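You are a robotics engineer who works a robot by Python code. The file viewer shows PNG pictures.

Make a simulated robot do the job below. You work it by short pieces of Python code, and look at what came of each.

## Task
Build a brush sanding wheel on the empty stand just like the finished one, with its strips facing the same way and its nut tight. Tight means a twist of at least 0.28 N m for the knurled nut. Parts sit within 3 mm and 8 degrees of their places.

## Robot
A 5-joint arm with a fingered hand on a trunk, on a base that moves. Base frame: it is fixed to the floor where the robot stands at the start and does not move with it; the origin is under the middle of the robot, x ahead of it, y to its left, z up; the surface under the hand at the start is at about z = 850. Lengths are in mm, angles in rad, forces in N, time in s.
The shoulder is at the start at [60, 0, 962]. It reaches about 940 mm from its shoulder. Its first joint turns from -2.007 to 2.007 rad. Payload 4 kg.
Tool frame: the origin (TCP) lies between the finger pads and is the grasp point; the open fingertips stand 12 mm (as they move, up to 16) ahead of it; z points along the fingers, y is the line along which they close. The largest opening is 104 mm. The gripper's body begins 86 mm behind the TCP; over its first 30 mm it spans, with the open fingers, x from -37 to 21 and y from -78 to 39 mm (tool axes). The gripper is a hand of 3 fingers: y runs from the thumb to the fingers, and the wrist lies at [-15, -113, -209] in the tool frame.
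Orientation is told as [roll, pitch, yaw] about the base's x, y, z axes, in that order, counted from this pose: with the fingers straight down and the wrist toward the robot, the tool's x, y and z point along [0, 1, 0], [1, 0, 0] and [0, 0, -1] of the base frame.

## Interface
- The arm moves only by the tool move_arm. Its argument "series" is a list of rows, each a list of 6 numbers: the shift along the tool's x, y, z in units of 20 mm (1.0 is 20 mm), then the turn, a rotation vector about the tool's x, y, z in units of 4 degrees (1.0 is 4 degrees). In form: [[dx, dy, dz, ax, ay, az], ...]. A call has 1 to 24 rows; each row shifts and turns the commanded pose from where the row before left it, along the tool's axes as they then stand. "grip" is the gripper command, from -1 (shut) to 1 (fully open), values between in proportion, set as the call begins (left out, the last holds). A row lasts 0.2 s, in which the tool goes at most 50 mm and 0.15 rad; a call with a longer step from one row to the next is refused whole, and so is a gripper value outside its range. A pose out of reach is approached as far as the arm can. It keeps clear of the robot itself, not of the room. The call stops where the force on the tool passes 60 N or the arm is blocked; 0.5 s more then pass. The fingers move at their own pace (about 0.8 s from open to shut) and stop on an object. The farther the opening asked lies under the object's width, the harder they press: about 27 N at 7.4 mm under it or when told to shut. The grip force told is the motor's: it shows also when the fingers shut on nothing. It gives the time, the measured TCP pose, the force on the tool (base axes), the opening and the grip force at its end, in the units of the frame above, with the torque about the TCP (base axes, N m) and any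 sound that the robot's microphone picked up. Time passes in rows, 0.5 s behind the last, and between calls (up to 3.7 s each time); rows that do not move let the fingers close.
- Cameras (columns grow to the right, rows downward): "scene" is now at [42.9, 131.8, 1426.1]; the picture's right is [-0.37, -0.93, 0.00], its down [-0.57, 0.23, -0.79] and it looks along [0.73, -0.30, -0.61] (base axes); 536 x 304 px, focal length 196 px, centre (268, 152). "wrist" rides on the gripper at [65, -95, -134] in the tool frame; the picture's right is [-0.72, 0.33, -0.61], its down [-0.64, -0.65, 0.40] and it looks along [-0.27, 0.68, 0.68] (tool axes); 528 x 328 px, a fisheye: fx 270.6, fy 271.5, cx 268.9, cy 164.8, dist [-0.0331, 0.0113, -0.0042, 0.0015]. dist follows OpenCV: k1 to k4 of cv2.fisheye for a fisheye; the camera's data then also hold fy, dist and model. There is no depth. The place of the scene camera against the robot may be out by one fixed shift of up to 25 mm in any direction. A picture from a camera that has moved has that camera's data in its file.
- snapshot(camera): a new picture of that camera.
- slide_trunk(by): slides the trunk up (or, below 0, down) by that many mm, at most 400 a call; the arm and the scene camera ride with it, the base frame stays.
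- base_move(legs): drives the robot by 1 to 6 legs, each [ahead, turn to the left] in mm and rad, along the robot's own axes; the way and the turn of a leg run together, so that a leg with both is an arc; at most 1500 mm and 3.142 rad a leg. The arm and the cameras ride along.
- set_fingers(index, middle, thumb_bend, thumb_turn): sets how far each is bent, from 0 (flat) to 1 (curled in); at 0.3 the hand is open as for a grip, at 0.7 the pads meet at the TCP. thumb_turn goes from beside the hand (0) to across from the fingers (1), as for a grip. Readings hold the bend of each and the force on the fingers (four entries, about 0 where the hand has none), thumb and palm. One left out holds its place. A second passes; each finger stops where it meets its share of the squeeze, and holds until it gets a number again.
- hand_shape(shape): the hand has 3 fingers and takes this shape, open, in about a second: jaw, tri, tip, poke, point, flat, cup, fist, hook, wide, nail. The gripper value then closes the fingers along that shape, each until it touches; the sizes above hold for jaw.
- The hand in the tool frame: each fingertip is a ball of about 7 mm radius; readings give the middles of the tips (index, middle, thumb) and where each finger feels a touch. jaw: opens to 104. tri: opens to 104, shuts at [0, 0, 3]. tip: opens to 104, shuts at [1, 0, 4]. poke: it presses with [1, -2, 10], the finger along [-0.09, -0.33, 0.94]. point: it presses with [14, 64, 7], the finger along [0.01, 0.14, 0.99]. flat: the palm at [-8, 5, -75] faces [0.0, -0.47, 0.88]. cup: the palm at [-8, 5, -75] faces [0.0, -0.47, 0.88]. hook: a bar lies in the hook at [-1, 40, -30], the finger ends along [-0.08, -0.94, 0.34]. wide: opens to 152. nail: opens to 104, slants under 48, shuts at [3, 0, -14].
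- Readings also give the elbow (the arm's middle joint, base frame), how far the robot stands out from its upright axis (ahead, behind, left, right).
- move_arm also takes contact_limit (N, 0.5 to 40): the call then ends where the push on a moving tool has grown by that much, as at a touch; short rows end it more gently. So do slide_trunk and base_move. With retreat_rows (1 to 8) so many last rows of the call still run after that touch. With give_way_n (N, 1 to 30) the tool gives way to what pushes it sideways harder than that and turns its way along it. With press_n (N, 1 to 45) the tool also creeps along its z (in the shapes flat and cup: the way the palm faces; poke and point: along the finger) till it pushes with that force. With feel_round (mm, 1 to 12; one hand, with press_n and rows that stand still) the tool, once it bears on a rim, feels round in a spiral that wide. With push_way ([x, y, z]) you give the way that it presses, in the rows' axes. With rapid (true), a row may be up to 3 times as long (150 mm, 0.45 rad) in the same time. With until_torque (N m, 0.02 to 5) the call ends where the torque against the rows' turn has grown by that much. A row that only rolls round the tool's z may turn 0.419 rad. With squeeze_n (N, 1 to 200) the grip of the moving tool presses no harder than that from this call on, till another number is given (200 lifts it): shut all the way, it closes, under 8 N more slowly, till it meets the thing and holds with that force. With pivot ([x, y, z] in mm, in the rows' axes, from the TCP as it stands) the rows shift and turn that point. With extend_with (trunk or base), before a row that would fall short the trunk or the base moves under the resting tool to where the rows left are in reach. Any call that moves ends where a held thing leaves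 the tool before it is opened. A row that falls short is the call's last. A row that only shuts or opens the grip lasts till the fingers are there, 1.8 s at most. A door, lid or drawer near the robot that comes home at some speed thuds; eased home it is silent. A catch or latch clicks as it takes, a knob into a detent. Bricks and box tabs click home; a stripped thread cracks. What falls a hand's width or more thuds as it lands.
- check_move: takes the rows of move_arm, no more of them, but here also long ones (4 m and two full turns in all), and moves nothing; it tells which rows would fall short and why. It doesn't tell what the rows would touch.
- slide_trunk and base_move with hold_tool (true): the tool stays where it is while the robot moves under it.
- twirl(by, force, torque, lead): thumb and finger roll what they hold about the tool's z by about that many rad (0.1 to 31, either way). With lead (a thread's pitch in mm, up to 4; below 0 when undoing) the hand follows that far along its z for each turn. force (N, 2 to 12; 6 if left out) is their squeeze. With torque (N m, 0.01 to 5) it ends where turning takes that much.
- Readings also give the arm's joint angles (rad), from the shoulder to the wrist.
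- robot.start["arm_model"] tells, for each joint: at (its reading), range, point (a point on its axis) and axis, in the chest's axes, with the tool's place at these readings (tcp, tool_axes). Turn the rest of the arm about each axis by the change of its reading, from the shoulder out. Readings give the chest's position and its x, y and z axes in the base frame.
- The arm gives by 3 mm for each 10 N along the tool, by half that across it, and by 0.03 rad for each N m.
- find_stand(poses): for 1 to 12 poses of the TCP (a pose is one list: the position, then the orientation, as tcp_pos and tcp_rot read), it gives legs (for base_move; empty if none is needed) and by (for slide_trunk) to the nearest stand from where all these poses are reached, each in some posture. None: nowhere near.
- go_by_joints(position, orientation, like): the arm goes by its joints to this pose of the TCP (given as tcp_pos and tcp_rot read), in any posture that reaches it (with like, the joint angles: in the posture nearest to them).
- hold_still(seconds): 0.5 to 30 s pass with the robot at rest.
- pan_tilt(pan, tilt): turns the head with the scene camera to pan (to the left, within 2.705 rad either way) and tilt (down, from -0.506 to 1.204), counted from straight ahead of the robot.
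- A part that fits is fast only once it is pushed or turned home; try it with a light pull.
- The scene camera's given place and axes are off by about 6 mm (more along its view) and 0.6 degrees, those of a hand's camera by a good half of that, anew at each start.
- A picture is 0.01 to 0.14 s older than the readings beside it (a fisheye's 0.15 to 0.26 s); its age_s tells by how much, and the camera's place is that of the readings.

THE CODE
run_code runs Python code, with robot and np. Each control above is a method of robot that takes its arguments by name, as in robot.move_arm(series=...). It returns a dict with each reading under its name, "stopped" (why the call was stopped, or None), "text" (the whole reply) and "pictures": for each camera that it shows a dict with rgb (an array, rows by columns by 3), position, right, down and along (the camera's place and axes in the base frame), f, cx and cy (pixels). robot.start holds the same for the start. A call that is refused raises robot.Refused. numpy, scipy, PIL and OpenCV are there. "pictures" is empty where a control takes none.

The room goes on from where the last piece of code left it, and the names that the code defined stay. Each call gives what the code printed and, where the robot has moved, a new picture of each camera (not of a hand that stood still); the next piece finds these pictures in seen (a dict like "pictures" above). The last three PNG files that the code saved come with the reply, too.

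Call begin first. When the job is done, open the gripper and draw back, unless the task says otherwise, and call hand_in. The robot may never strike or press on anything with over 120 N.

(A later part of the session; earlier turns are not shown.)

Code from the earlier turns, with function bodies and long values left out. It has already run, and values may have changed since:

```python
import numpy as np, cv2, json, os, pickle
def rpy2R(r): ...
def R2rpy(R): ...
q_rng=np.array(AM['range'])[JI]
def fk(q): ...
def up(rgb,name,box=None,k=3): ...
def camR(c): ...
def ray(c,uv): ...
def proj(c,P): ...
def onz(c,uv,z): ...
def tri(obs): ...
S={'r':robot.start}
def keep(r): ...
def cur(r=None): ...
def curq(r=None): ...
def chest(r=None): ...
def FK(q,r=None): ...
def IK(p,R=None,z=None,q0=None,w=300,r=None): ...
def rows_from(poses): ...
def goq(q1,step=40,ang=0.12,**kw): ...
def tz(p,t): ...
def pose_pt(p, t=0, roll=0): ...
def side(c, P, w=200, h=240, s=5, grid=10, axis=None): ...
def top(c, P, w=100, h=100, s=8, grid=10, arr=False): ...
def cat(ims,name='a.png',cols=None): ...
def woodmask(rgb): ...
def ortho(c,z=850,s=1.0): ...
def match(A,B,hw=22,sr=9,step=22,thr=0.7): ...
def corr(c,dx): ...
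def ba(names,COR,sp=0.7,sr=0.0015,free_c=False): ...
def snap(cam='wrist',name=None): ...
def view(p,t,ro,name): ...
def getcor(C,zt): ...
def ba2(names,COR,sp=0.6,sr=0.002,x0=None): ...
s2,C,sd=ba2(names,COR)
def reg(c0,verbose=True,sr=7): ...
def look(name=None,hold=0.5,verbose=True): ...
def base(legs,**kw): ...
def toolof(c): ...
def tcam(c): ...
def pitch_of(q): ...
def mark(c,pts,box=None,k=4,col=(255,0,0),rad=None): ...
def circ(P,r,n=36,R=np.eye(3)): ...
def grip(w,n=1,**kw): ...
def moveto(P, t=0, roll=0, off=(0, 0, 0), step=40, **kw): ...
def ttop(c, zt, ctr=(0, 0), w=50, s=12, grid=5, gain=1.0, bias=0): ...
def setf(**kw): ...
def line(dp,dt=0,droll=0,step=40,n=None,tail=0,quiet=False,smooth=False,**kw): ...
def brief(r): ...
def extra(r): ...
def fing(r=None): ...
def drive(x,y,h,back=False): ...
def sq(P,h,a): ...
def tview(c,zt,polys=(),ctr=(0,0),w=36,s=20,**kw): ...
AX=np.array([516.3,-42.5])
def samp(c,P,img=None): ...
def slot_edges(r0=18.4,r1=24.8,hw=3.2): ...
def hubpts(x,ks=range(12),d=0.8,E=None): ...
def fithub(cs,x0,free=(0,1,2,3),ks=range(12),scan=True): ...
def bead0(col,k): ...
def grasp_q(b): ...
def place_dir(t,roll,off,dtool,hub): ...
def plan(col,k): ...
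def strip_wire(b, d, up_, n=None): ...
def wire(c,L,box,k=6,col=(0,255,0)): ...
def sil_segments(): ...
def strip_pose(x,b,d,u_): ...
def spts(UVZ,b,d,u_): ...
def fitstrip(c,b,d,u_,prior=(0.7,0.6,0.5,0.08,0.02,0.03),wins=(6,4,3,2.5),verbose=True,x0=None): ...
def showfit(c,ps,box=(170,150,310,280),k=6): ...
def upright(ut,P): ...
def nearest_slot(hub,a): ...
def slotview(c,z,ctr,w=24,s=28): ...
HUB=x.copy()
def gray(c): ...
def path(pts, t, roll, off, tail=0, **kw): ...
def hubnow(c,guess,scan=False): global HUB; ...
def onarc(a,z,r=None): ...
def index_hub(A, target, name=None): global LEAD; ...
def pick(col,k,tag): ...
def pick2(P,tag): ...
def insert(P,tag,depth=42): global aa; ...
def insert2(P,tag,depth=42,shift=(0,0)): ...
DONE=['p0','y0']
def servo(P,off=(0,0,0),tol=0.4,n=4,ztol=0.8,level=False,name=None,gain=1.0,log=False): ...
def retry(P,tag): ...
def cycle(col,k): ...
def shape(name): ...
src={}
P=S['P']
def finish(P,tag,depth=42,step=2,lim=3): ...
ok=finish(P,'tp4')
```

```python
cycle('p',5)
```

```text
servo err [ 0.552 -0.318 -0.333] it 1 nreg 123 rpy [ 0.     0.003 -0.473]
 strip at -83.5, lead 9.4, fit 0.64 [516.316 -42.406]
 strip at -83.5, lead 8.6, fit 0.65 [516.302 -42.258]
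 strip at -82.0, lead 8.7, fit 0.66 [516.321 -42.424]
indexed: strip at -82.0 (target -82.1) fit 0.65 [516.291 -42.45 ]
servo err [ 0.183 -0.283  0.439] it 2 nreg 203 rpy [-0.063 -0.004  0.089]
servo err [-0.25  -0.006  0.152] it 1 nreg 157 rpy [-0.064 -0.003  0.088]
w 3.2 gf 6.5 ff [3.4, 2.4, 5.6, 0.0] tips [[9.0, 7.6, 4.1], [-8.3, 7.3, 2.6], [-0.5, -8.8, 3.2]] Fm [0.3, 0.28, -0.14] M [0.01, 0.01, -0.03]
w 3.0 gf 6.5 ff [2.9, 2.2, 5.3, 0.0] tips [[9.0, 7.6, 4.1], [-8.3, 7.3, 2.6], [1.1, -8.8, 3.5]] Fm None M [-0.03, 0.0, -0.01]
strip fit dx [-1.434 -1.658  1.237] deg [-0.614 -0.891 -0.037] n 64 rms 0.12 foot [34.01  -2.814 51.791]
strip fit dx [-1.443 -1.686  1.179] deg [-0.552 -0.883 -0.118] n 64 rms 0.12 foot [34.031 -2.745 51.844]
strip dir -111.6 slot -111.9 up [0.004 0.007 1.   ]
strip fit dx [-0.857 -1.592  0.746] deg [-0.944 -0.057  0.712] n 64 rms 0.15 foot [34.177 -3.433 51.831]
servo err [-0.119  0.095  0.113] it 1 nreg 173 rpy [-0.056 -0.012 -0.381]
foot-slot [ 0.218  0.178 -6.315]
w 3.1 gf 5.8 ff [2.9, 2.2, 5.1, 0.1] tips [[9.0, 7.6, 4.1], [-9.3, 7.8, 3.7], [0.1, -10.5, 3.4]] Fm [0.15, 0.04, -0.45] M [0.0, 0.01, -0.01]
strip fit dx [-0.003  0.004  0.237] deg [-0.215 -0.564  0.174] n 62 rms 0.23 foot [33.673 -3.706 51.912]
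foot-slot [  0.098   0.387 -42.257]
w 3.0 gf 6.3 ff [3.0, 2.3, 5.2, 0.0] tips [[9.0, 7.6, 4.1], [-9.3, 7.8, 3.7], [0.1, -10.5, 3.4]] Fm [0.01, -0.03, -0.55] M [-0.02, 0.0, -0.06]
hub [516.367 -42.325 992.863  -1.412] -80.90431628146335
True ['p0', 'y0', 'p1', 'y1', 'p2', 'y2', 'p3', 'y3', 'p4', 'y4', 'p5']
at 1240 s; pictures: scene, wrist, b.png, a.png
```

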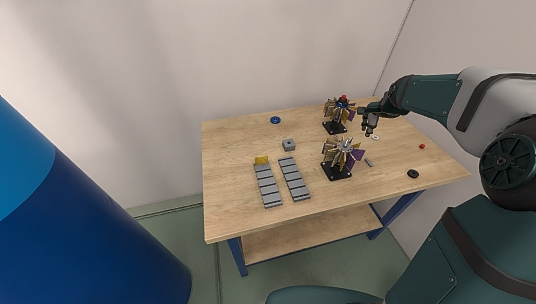

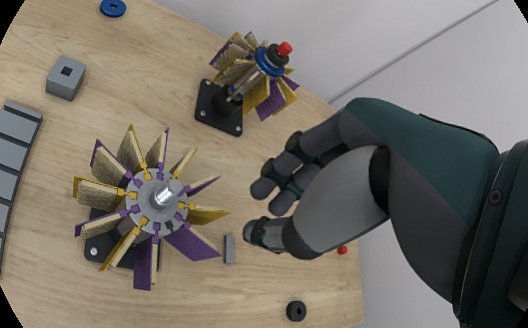

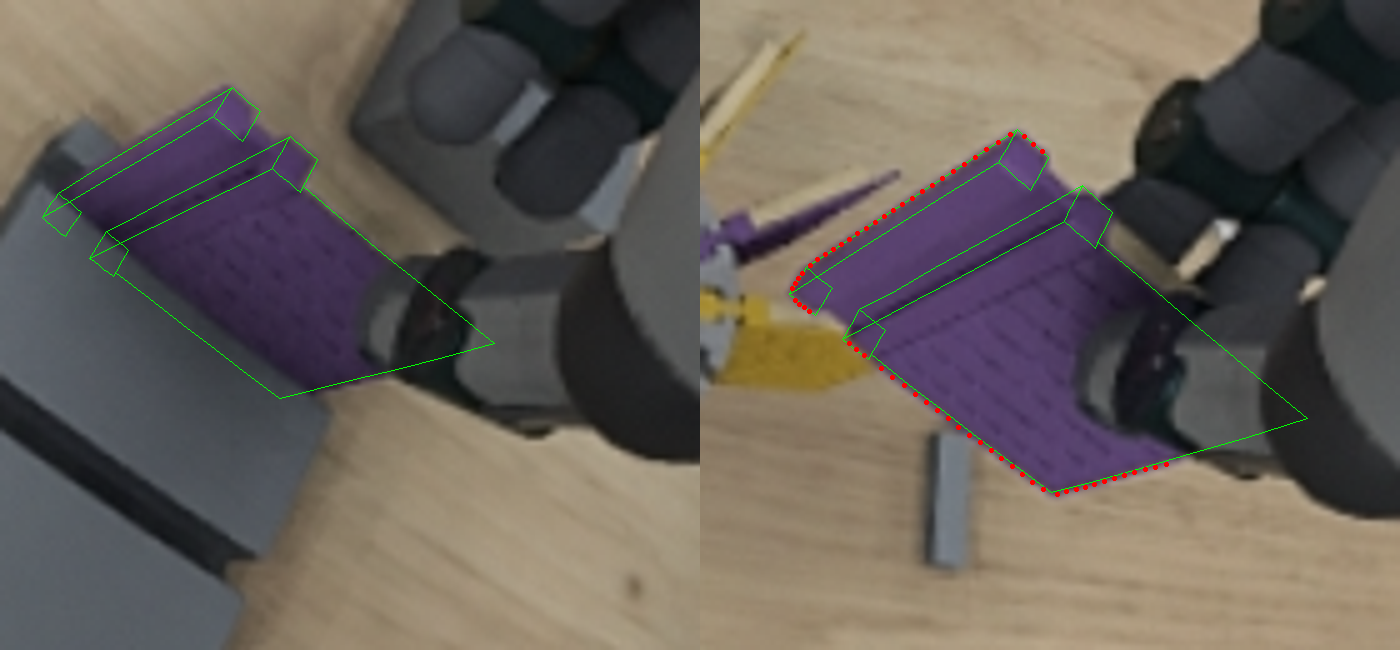

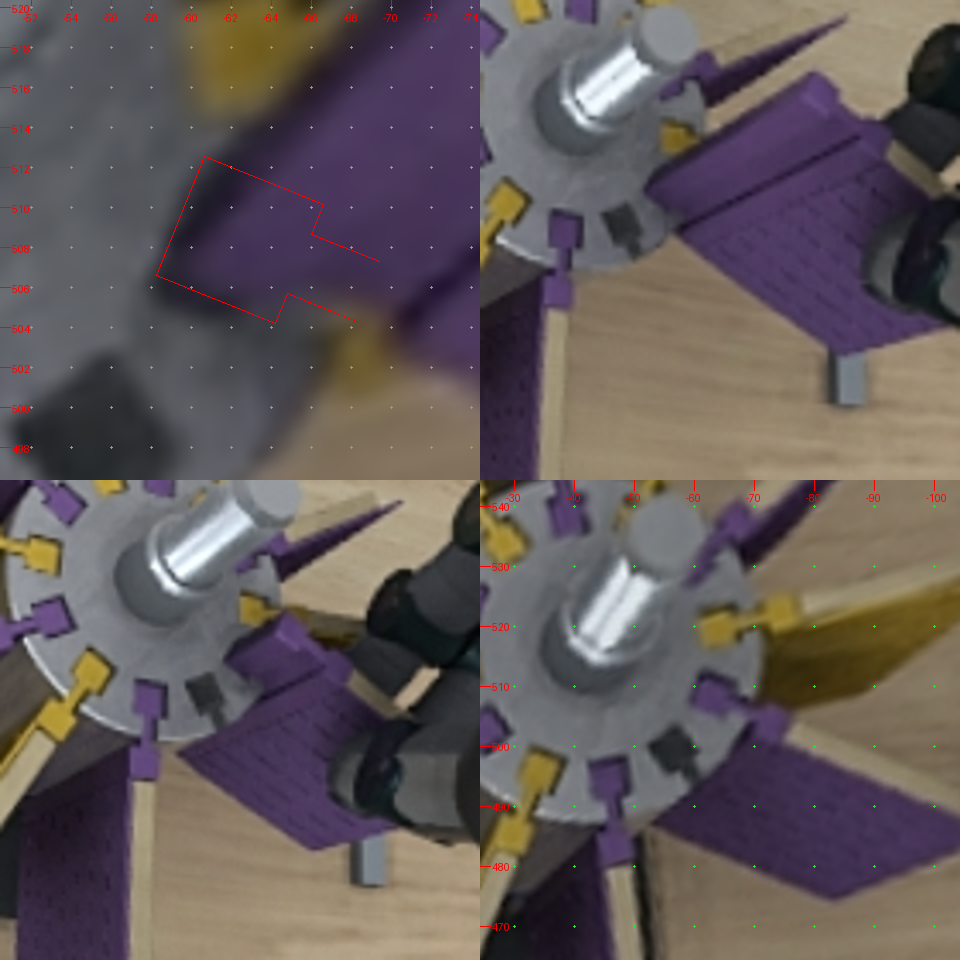

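```python
cycle('y',5)
```

```text
servo err [ 0.327  0.352 -0.115] it 1 nreg 113 rpy [ 0.003 -0.004 -0.482]
 strip at -97.4, lead 6.9, fit 0.63 [516.461 -42.152]
 strip at -90.4, lead 9.0, fit 0.61 [516.329 -42.317]
indexed: strip at -90.6 (target -92.7) fit 0.59 [516.175 -42.475]
servo err [-0.144  0.461 -0.337] it 1 nreg 238 rpy [ 0.064 -0.004  0.092]
servo err [0.018 0.169 0.063] it 1 nreg 216 rpy [ 0.064 -0.003  0.093]
w 0.1 gf 5.7 ff [2.8, 4.4, 6.6, 0.0] tips [[8.7, 8.1, 4.5], [-8.6, 7.1, 5.1], [-0.3, -8.7, 2.9]] Fm [0.38, 0.09, 0.28] M [-0.03, -0.03, 0.05]
w 0.4 gf 6.0 ff [2.8, 4.0, 6.5, 0.1] tips [[8.7, 8.1, 4.5], [-8.9, 7.1, 4.5], [-0.3, -8.7, 2.9]] Fm None M [-0.01, 0.03, 0.02]
strip fit dx [-0.887 -1.837  1.215] deg [ 0.156 -0.288 -3.08 ] n 64 rms 0.14 foot [27.049 -0.396 55.436]
strip fit dx [-0.864 -1.764  0.993] deg [ 0.203 -0.323 -3.233] n 64 rms 0.15 foot [26.972 -0.203 55.672]
strip dir -125.1 slot -120.7 up [0.001 0.001 1.   ]
strip fit dx [-0.641 -1.579  0.654] deg [ 0.207 -0.266 -3.315] n 64 rms 0.17 foot [26.779  0.029 55.97 ]
servo err [0.11  0.148 0.04 ] it 4 nreg 162 rpy [ 0.071  0.004 -0.56 ]
foot-slot [-0.211 -0.727 -6.109]
w 0.2 gf 6.2 ff [2.9, 4.1, 6.9, 0.0] tips [[8.7, 8.1, 4.5], [-7.9, 7.4, 4.7], [-0.3, -8.7, 2.9]] Fm [-0.21, -0.05, -0.09] M [0.02, -0.02, -0.04]
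strip fit dx [-0.063  0.038 -0.4  ] deg [ 0.067 -0.142 -1.341] n 64 rms 0.28 foot [26.625  0.822 56.434]
foot-slot [ -0.026   0.288 -42.061]
w 0.3 gf 6.4 ff [2.6, 3.7, 6.8, 0.0] tips [[8.7, 8.1, 4.5], [-9.2, 7.1, 4.2], [-0.3, -8.7, 2.9]] Fm [-0.64, 0.08, 0.13] M [0.0, 0.0, 0.0]
hub [516.384 -42.482 992.863  -1.58 ] -90.51282299915283
True ['p0', 'y0', 'p1', 'y1', 'p2', 'y2', 'p3', 'y3', 'p4', 'y4', 'p5', 'y5']
at 1298 s; pictures: scene, wrist, b.png, a.png
```

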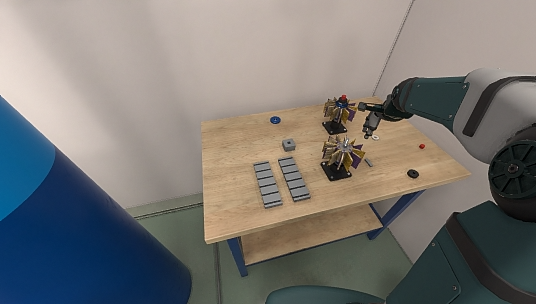

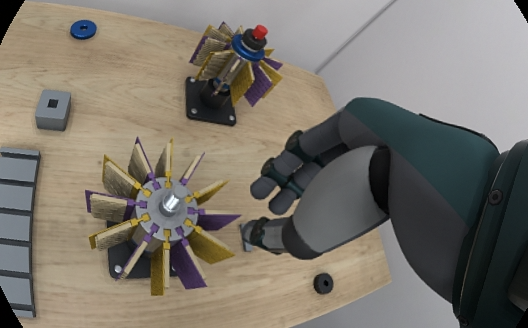

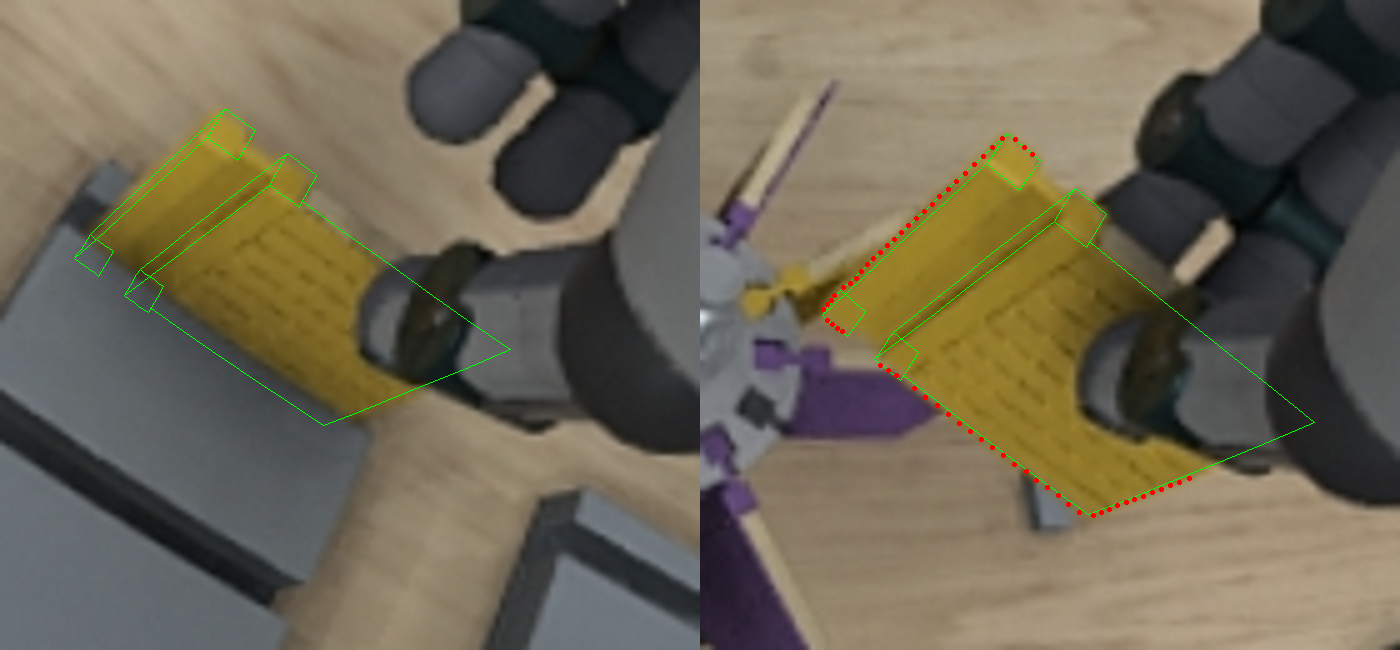

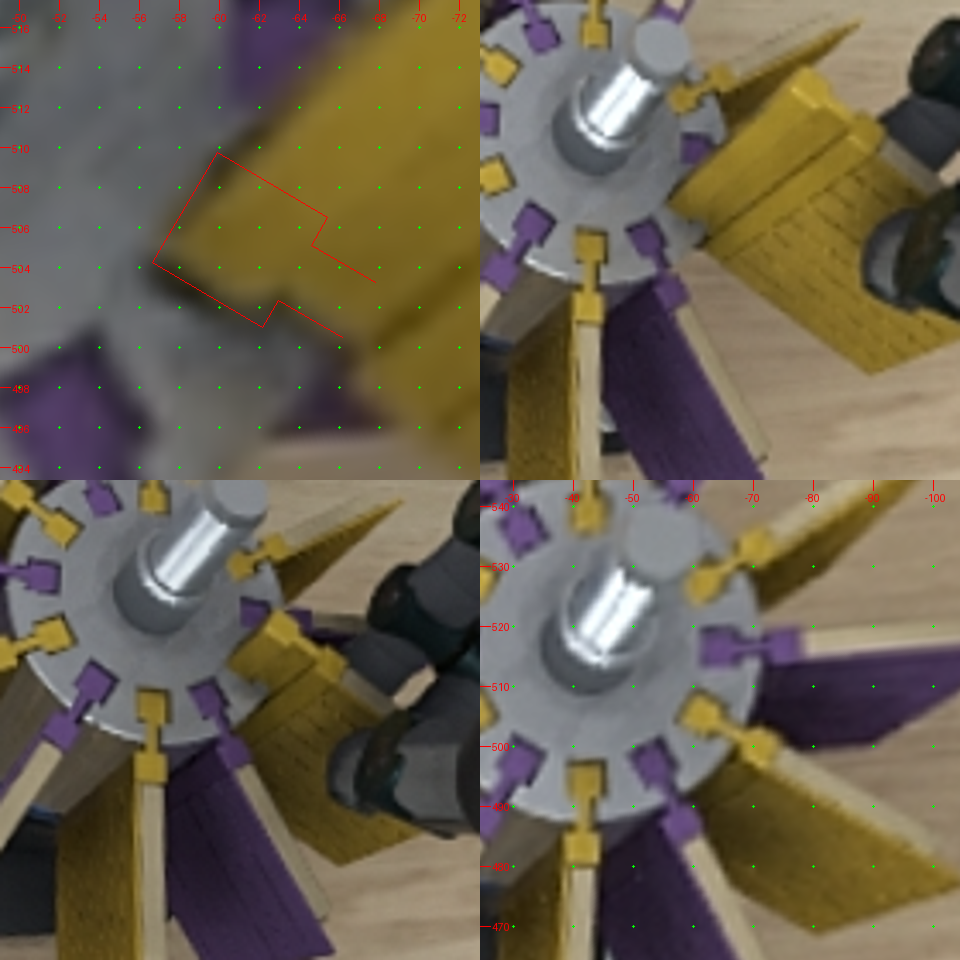

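```python
A=nearest_slot(HUB,S['P']['aa'])[1]; print(np.degrees(A))
if cur()[0][2]<1068: line([0,0,1070-cur()[0][2]],step=15,quiet=True)
A,ok=index_hub(A,np.radians(-116.0),'fin1'); print(ok)
c=C['fin1']
cat([top(c,[HUB[0],HUB[1],992.8],170,170,4.5), up(c['rgb'],None,(70,110,280,300),4)],'a.png')
```

```text
-120.51282299915283
servo err [0.449 0.338 0.088] it 1 nreg 109 rpy [-0.003  0.005 -0.47 ]
 strip at -117.3, lead 9.6, fit 0.57 [516.495 -42.602]
 strip at -116.3, lead 9.6, fit 0.58 [516.56 -42.47]
indexed: strip at -116.8 (target -116.0) fit 0.52 [516.274 -42.479]
True
at 1312 s; pictures: scene, wrist, a.png
```

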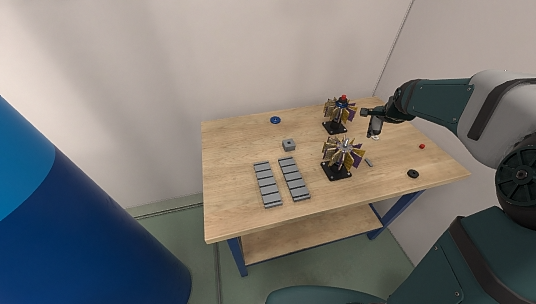

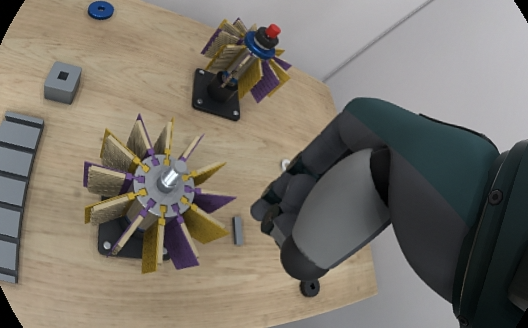

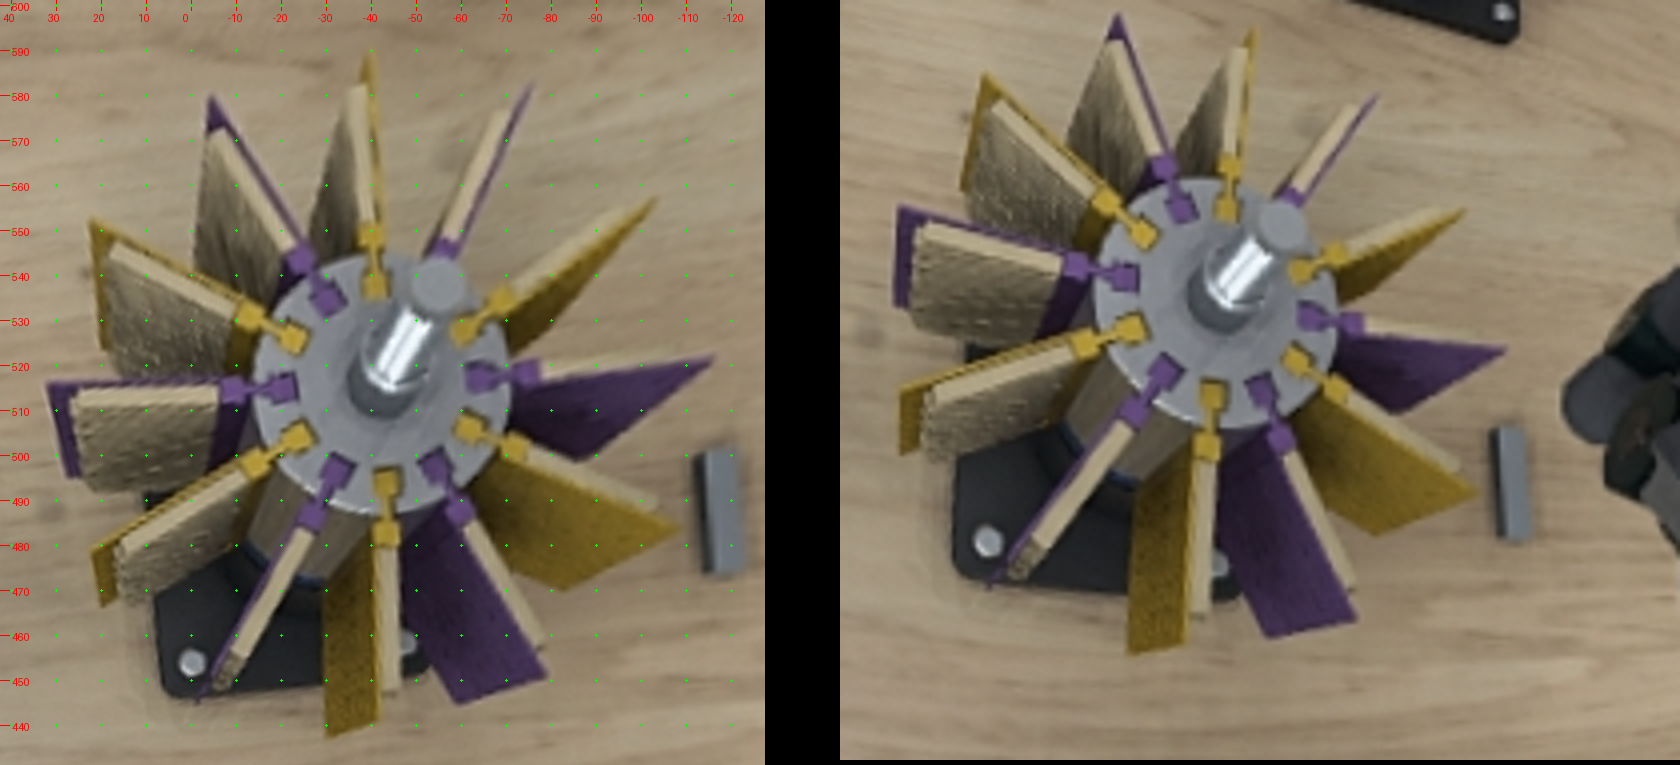

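```python
line([0,0,1140-cur()[0][2]],step=25,smooth=True,quiet=True)
grip(90,n=1); shape('tri')
drive(70,135,0.0)
brief(S['r'])
moveto([820,110,1010],0,0,step=35,smooth=True,quiet=True) if False else None
print(cur()[0], S['r']['chest position'])
```

```text
[[0, 0.13556585340785787], [126.67667504319807, 0], [0, 0.12425708012427972]]
[70.6, 133.0, 0.003] None [72.0, 136.0, 1070.3]
t 1322.4 pos [647.4, 40.6, 1140.1] rot [0.0, 0.003, -0.213] F [0.0, -0.1, 0.0] M [0.04, -0.01, 0.01] w 100.0 gf 0.0 stop 
[ 647.4   40.6 1140.1] [72.0, 136.0, 1070.3]
at 1322 s; pictures: scene, wrist
```

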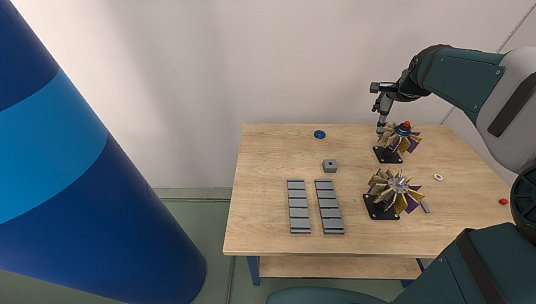

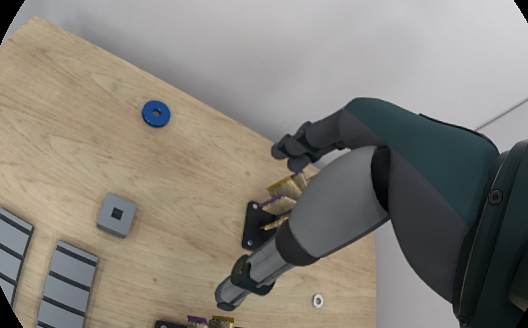

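```python
moveto([760,150,1100],0,0,step=35,smooth=True,quiet=True)
c0=look('f2a')
moveto([860,140,960],0,0,step=35,smooth=True,quiet=True,grip=70/52-1)
c=look('f2b')
cat([top(c0,[920,148,850.6],300,300,2.4,grid=20),top(c,[899.8,148.1,859.5],90,90,8)],'a.png')
```

```text
reg n 289 dx [ 1.208  0.394 -1.166  0.264  0.274  0.021] med 0.0615021406320011
reg n 105 dx [ 0.528 -0.775  0.759  0.125  0.057  0.07 ] med 0.07074043409852493
at 1327 s; pictures: scene, wrist, a.png
```

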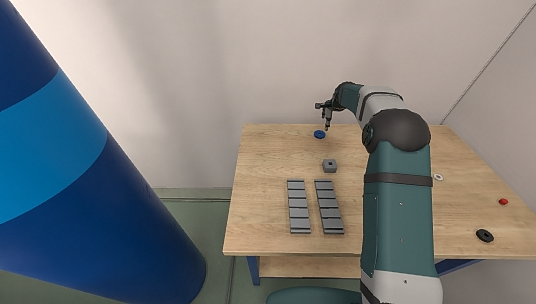

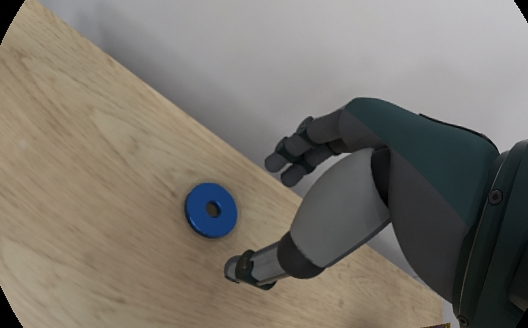

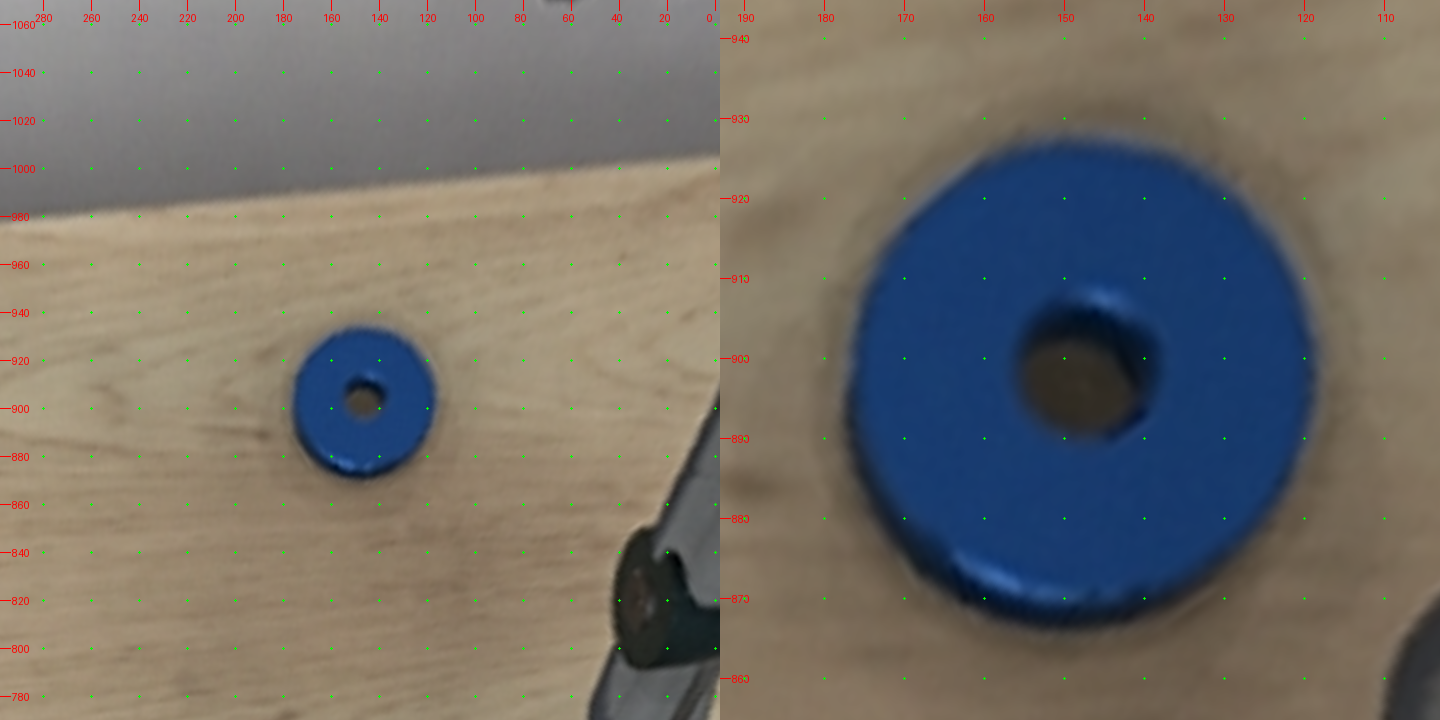

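```python
print(list(src.keys()))
FL=np.array([899.1,147.3,859.5])
moveto([FL[0],FL[1],890],0,0,step=20,smooth=True,quiet=True)
c=servo([FL[0],FL[1],882],tol=0.6,ztol=1.5,n=3,name='f2c'); fing()
cat([wire(c,[circ(FL,29,73)[list(range(73))+[0]],circ(FL,8.25,37)[list(range(37))+[0]],circ(FL-[0,0,8.9],29,73)],(160,130,340,310),4), top(c,FL,90,90,8)],'a.png')
```

```text
['rpy2R', 'R2rpy', 'fk', 'up', 'camR', 'ray', 'proj', 'onz', 'tri', 'keep', 'cur', 'curq', 'chest', 'FK', 'IK', 'rows_from', 'brief', 'goq', 'snap', 'side', 'top', 'cat', 'reg', 'look', 'toolof', 'tcam', 'pitch_of', 'line', 'extra', 'mark', 'circ', 'moveto', 'servo', 'fing', 'gray', 'samp', 'slot_edges', 'hubpts', 'fithub', 'bead0', 'grasp_q', 'place_dir', 'plan', 'sil_segments', 'strip_pose', 'spts', 'fitstrip', 'showfit', 'path', 'hubnow', 'onarc', 'index_hub', 'pick', 'pick2', 'insert', 'insert2', 'retry', 'shape']
large error [-2.186 -0.827 -8.023]
servo err [-2.186 -0.827 -8.023] it 0 nreg 55 rpy [ 0.004 -0.004 -0.009]
w 70.5 gf 0.0 ff [0.1, 0.0, 0.0, 0.1] tips [[9.1, 42.5, 3.5], [-8.8, 42.6, 4.5], [-0.5, -42.0, 3.1]] Fm [-0.34, 0.08, 0.43] M [0.02, -0.02, -0.01]
at 1330 s; pictures: scene, wrist, a.png
```

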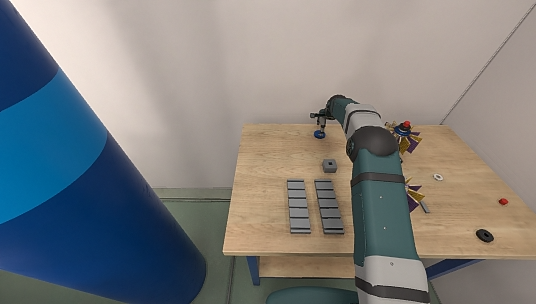

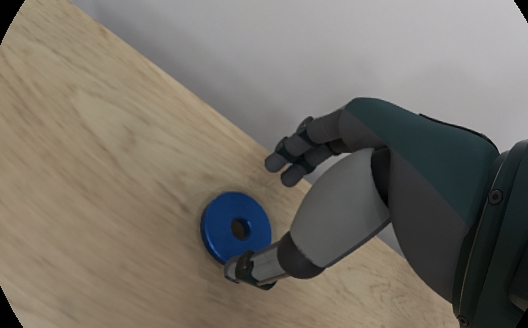

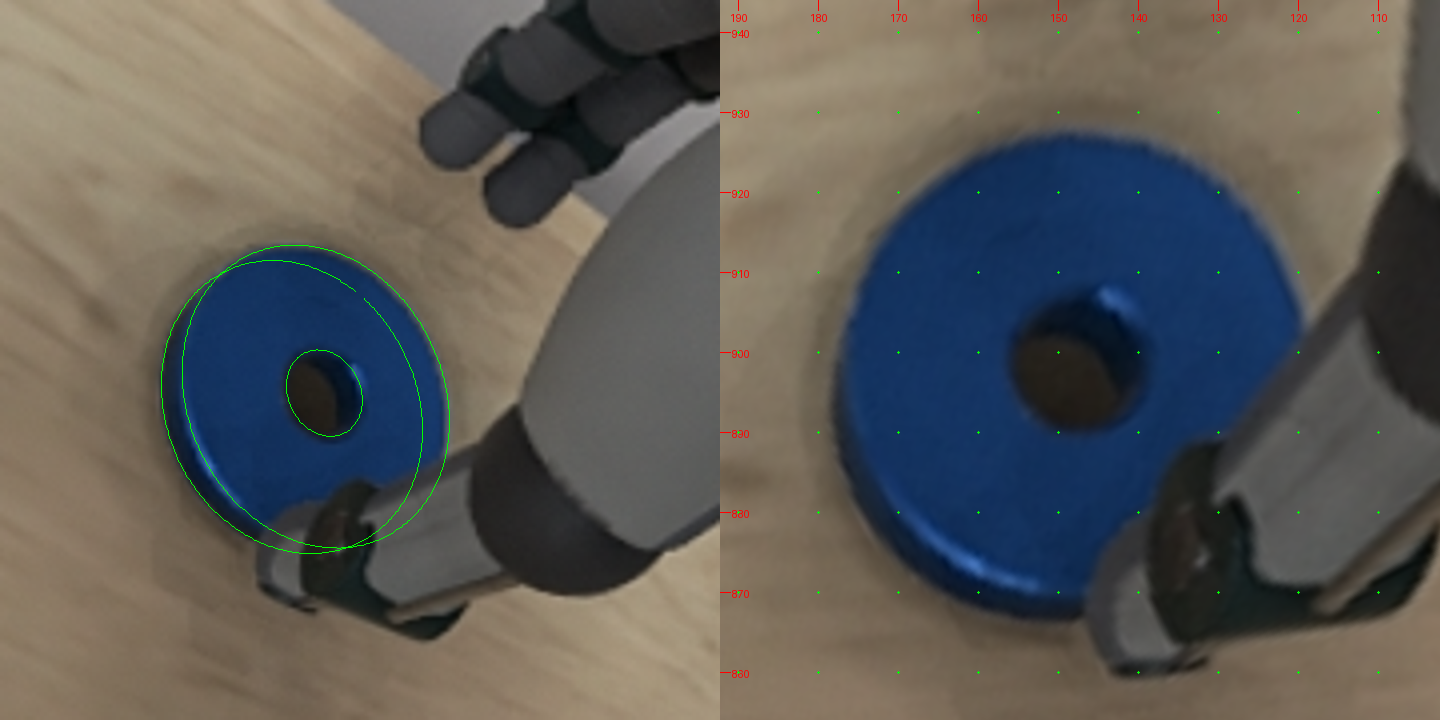

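```python
line([-2,-0.8,-14],step=6,quiet=True)
c=servo([FL[0],FL[1],872],tol=0.6,ztol=1.5,n=3)
r=line([0,0,-12],step=2,contact_limit=2.0,quiet=True)
c=look('f2d'); print(toolof(c)[0]); fing()
```

```text
servo err [ 0.5   -0.024 -0.47 ] it 1 nreg 55 rpy [ 0.003 -0.003 -0.009]
t 1334.3 pos [897.2, 146.4, 861.5] rot [0.003, -0.004, -0.011] F [-0.6, 0.3, 1.8] M [0.0, -0.06, -0.01] w 70.5 gf 0.1 stop stopped in row 6: the force on the tool changed by as much as was aske
reg n 52 dx [ 0.392 -0.638  0.732  0.157 -0.06  -0.01 ] med 0.07645165020721834
[899.287 147.58  862.047]
w 70.5 gf 0.1 ff [0.0, 0.6, 0.0, 0.1] tips [[9.1, 42.5, 3.5], [-8.8, 42.6, 4.5], [-0.1, -43.8, 3.0]] Fm [-0.51, 0.33, 1.0] M [-0.03, -0.03, 0.02]
at 1335 s; pictures: scene, wrist
```

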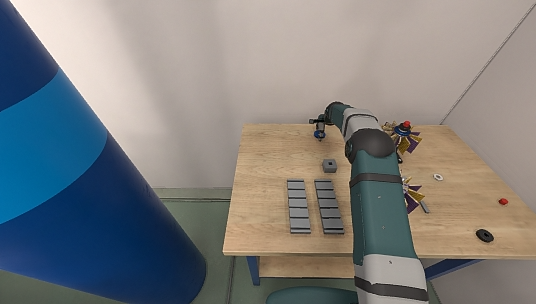

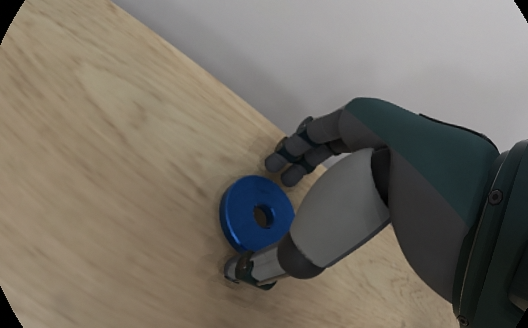

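```python
grip(0,n=4,squeeze_n=8); keep(robot.hold_still(seconds=1)); fing()
c1=look('f2e'); print(toolof(c1)[0])
line([0,0,25],step=5,quiet=True); c=look('f2f'); fing()
def cl(P,r,n=48,R=np.eye(3)): 
    a=circ(P,r,n,R); return np.vstack([a,a[:1]])
cat([ttop(c1,2.7,w=80,s=9),ttop(c,2.7,w=80,s=9)],'a.png')
```

```text
w 51.0 gf 8.2 ff [4.5, 4.6, 8.1, 0.1] tips [[8.5, 30.9, 4.6], [-9.5, 30.9, 3.7], [-0.5, -36.6, 3.4]] Fm [0.46, 0.03, 0.96] M [-0.06, -0.04, 0.02]
reg n 55 dx [ 0.261 -0.575  0.781  0.194 -0.012  0.001] med 0.07715908080321121
[899.414 147.592 862.18 ]
reg n 54 dx [-0.02  -1.701  1.385  0.21   0.011  0.136] med 0.09854860360734109
w 50.8 gf 8.4 ff [4.4, 3.8, 7.9, 0.0] tips [[9.1, 29.3, 3.9], [-9.5, 30.9, 3.7], [-0.5, -36.6, 3.4]] Fm [-0.15, -0.24, -1.1] M [-0.02, 0.01, -0.02]
at 1340 s; pictures: scene, wrist, a.png
```

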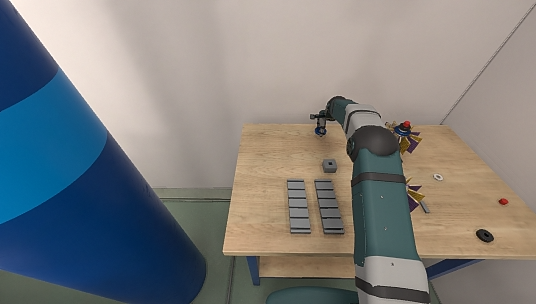

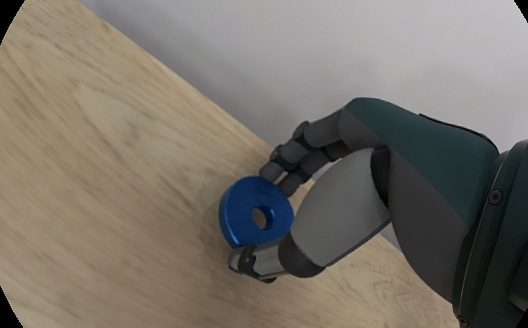

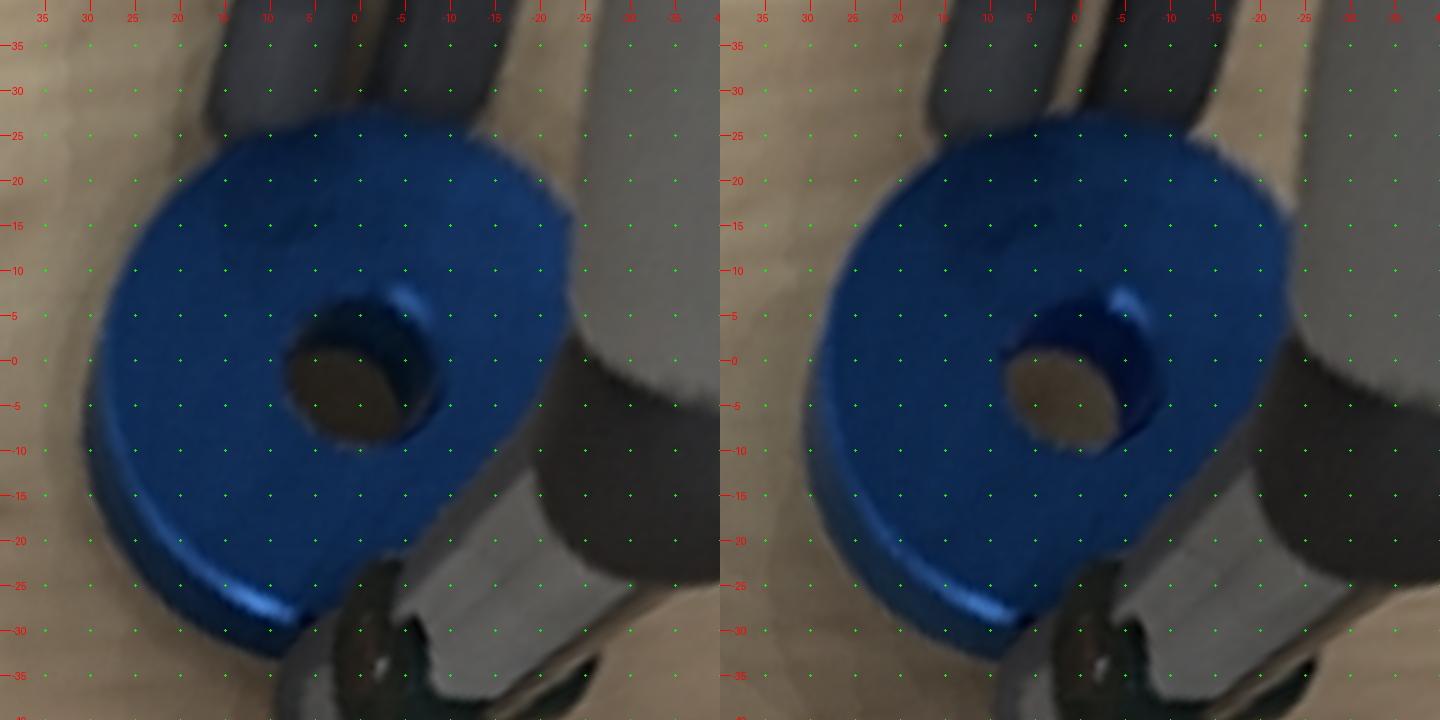

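```python
for z in (1100,1050,1004): print(pose_pt([AX[0],AX[1],z]))
print(q_rng)
line([-60,0,120],step=25,smooth=True,quiet=True)
moveto([700,60,1100],step=25,smooth=True,quiet=True)
moveto([AX[0],AX[1],1075],step=25,smooth=True,quiet=True); fing()
c=look('f2g'); hubnow(c,HUB[3]); print(HUB,np.degrees(HUB[3]))
cat([ttop(c,2.7,w=80,s=9),top(c,[AX[0],AX[1],1032.7],60,60,12,grid=5)],'a.png')
```

```text
(array([ 0.474, -0.205,  2.167,  0.533,  0.   ]), np.float64(9.463917805437191e-11))
(array([ 0.474, -0.147,  2.264,  0.379,  0.   ]), np.float64(2.2914314707516465e-13))
(array([ 0.474, -0.071,  2.336,  0.231,  0.   ]), np.float64(2.1072863610981112e-13))
[[-1.955  1.955]
 [-0.314  2.705]
 [ 0.035  2.566]
 [-2.007  2.007]
 [-3.002  3.002]]
w 50.8 gf 7.6 ff [4.1, 3.8, 7.8, 0.1] tips [[9.1, 29.3, 3.9], [-9.5, 30.9, 3.7], [-0.5, -36.6, 3.4]] Fm None M [0.01, -0.04, 0.0]
reg n 214 dx [ 0.576 -1.111 -0.241 -0.075 -0.226  0.136] med 0.06356452346545183
[516.242 -42.773 992.863  -2.037] -116.69515966384307
at 1348 s; pictures: scene, wrist, a.png
```

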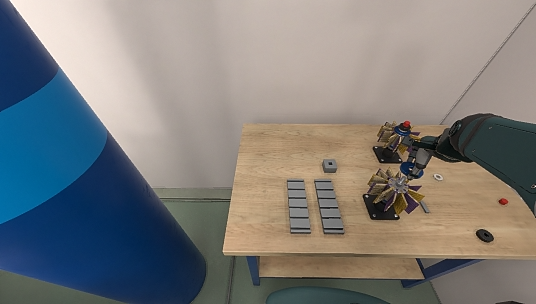

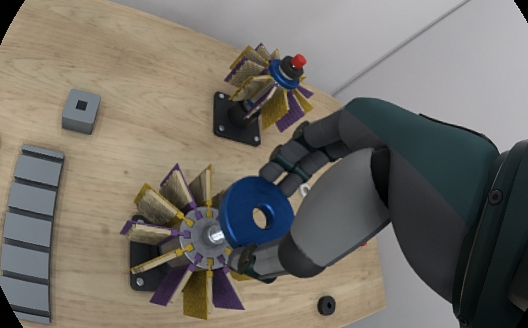

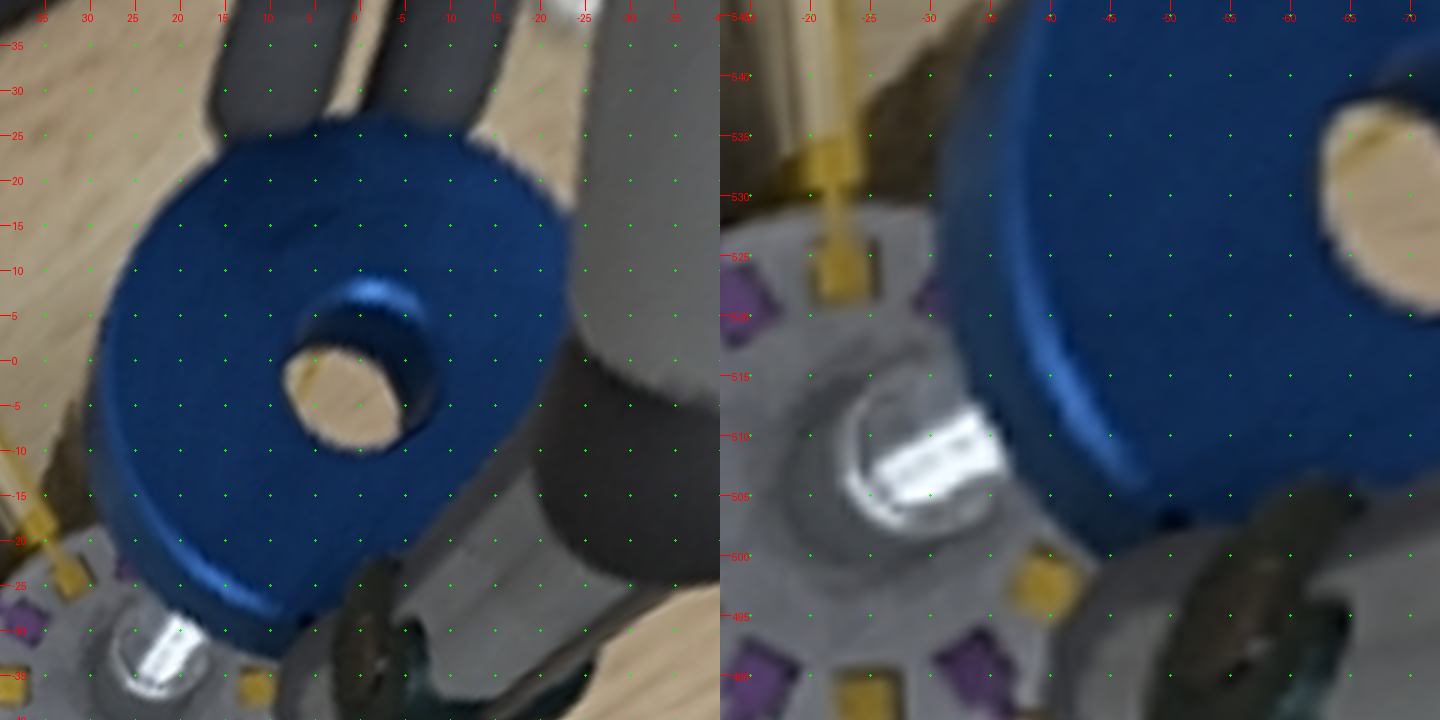

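```python
OFF=np.array([0,-1.3,11.6])
moveto([AX[0],AX[1],1038],off=OFF,step=12,smooth=True,quiet=True)
c=servo([AX[0],AX[1],1036],off=OFF,tol=0.5,ztol=1.2,n=4)
r=line([0,0,-25],step=4,contact_limit=2.5,quiet=True)
c=servo([AX[0],AX[1],1009],off=OFF,tol=0.25,ztol=1.0,n=10,gain=0.6,name='f2h'); fing()
cat([ttop(c,2.7,w=80,s=9),up(c['rgb'],None,(170,130,350,310),4)],'a.png')
```

```text
servo err [ 0.239 -0.061  0.14 ] it 2 nreg 203 rpy [ 0.001  0.001 -0.47 ]
servo err [-0.667 -0.637  0.187] it 10 nreg 180 rpy [ 0.001  0.001 -0.47 ]
w 50.8 gf 8.4 ff [4.3, 3.7, 7.9, 0.1] tips [[9.1, 29.3, 3.9], [-9.5, 30.9, 3.7], [-0.5, -36.6, 3.4]] Fm [-0.08, 0.01, -0.79] M [0.02, 0.01, 0.01]
at 1363 s; pictures: scene, wrist, a.png
```

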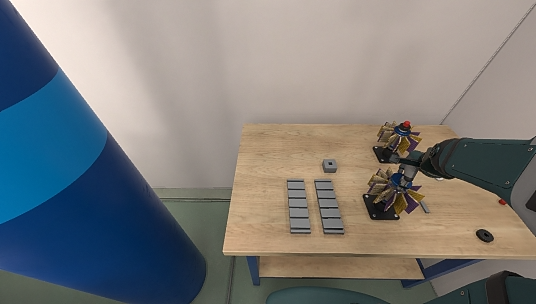

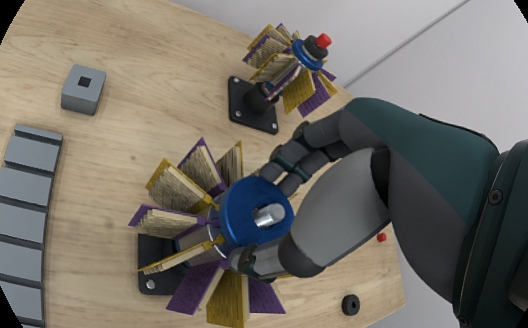

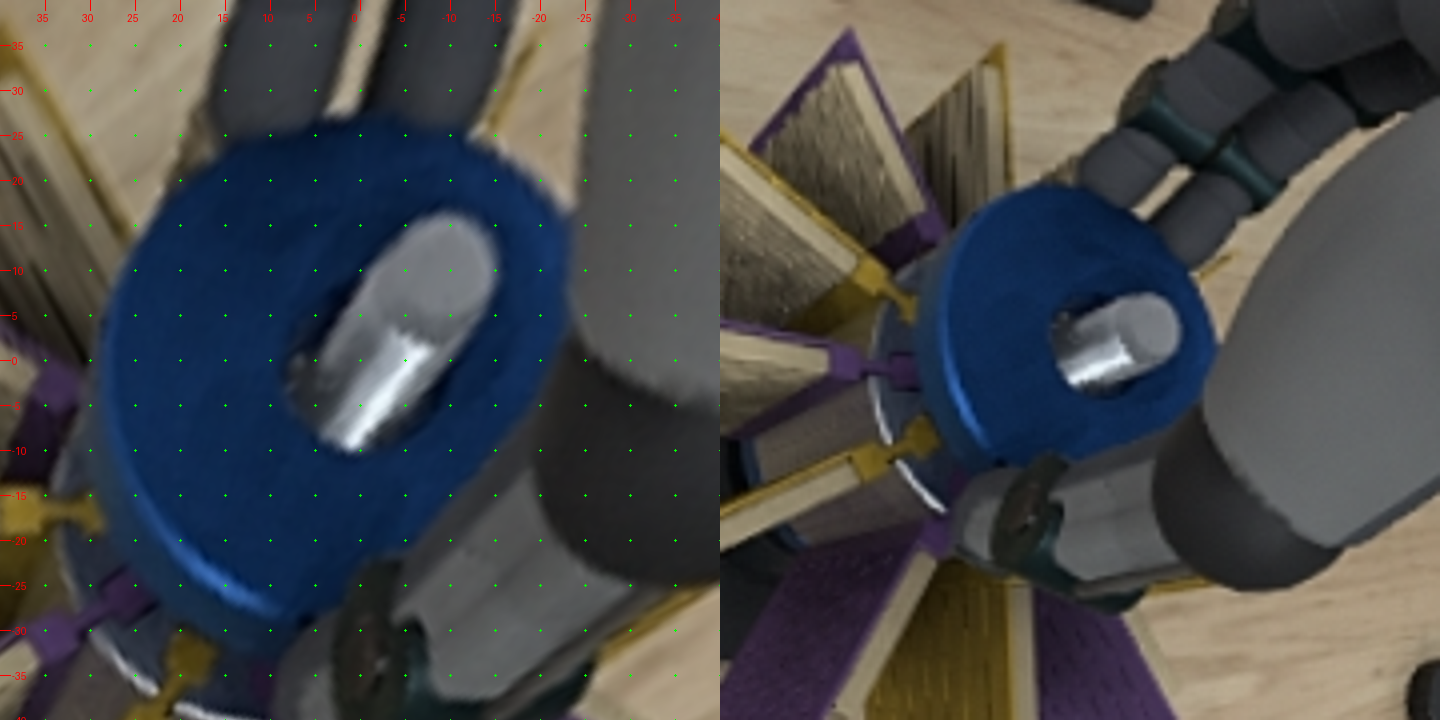

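```python
c=servo([AX[0],AX[1],1008.5],off=OFF,tol=0.3,ztol=1.2,n=10,gain=0.6)
r=line([0,0,-14],step=1.5,contact_limit=2.5,quiet=True)
c=look('f2i'); p,R=toolof(c); print(p+R@OFF); fing()
cat([ttop(c,2.7,w=80,s=9),up(c['rgb'],None,(170,130,350,310),4)],'a.png')
```

```text
servo err [ 0.062 -0.213  0.395] it 5 nreg 176 rpy [ 0.001  0.002 -0.47 ]
reg n 170 dx [ 0.672  0.055 -0.514 -0.032 -0.012 -0.014] med 0.05692897274098741
[516.5   -42.298 993.947]
w 50.9 gf 7.5 ff [4.1, 4.1, 7.9, 0.0] tips [[9.1, 29.3, 3.9], [-9.5, 30.9, 3.7], [-1.0, -36.4, 3.6]] Fm [0.12, -0.23, -0.72] M [0.0, -0.02, -0.02]
at 1372 s; pictures: scene, wrist, a.png
```

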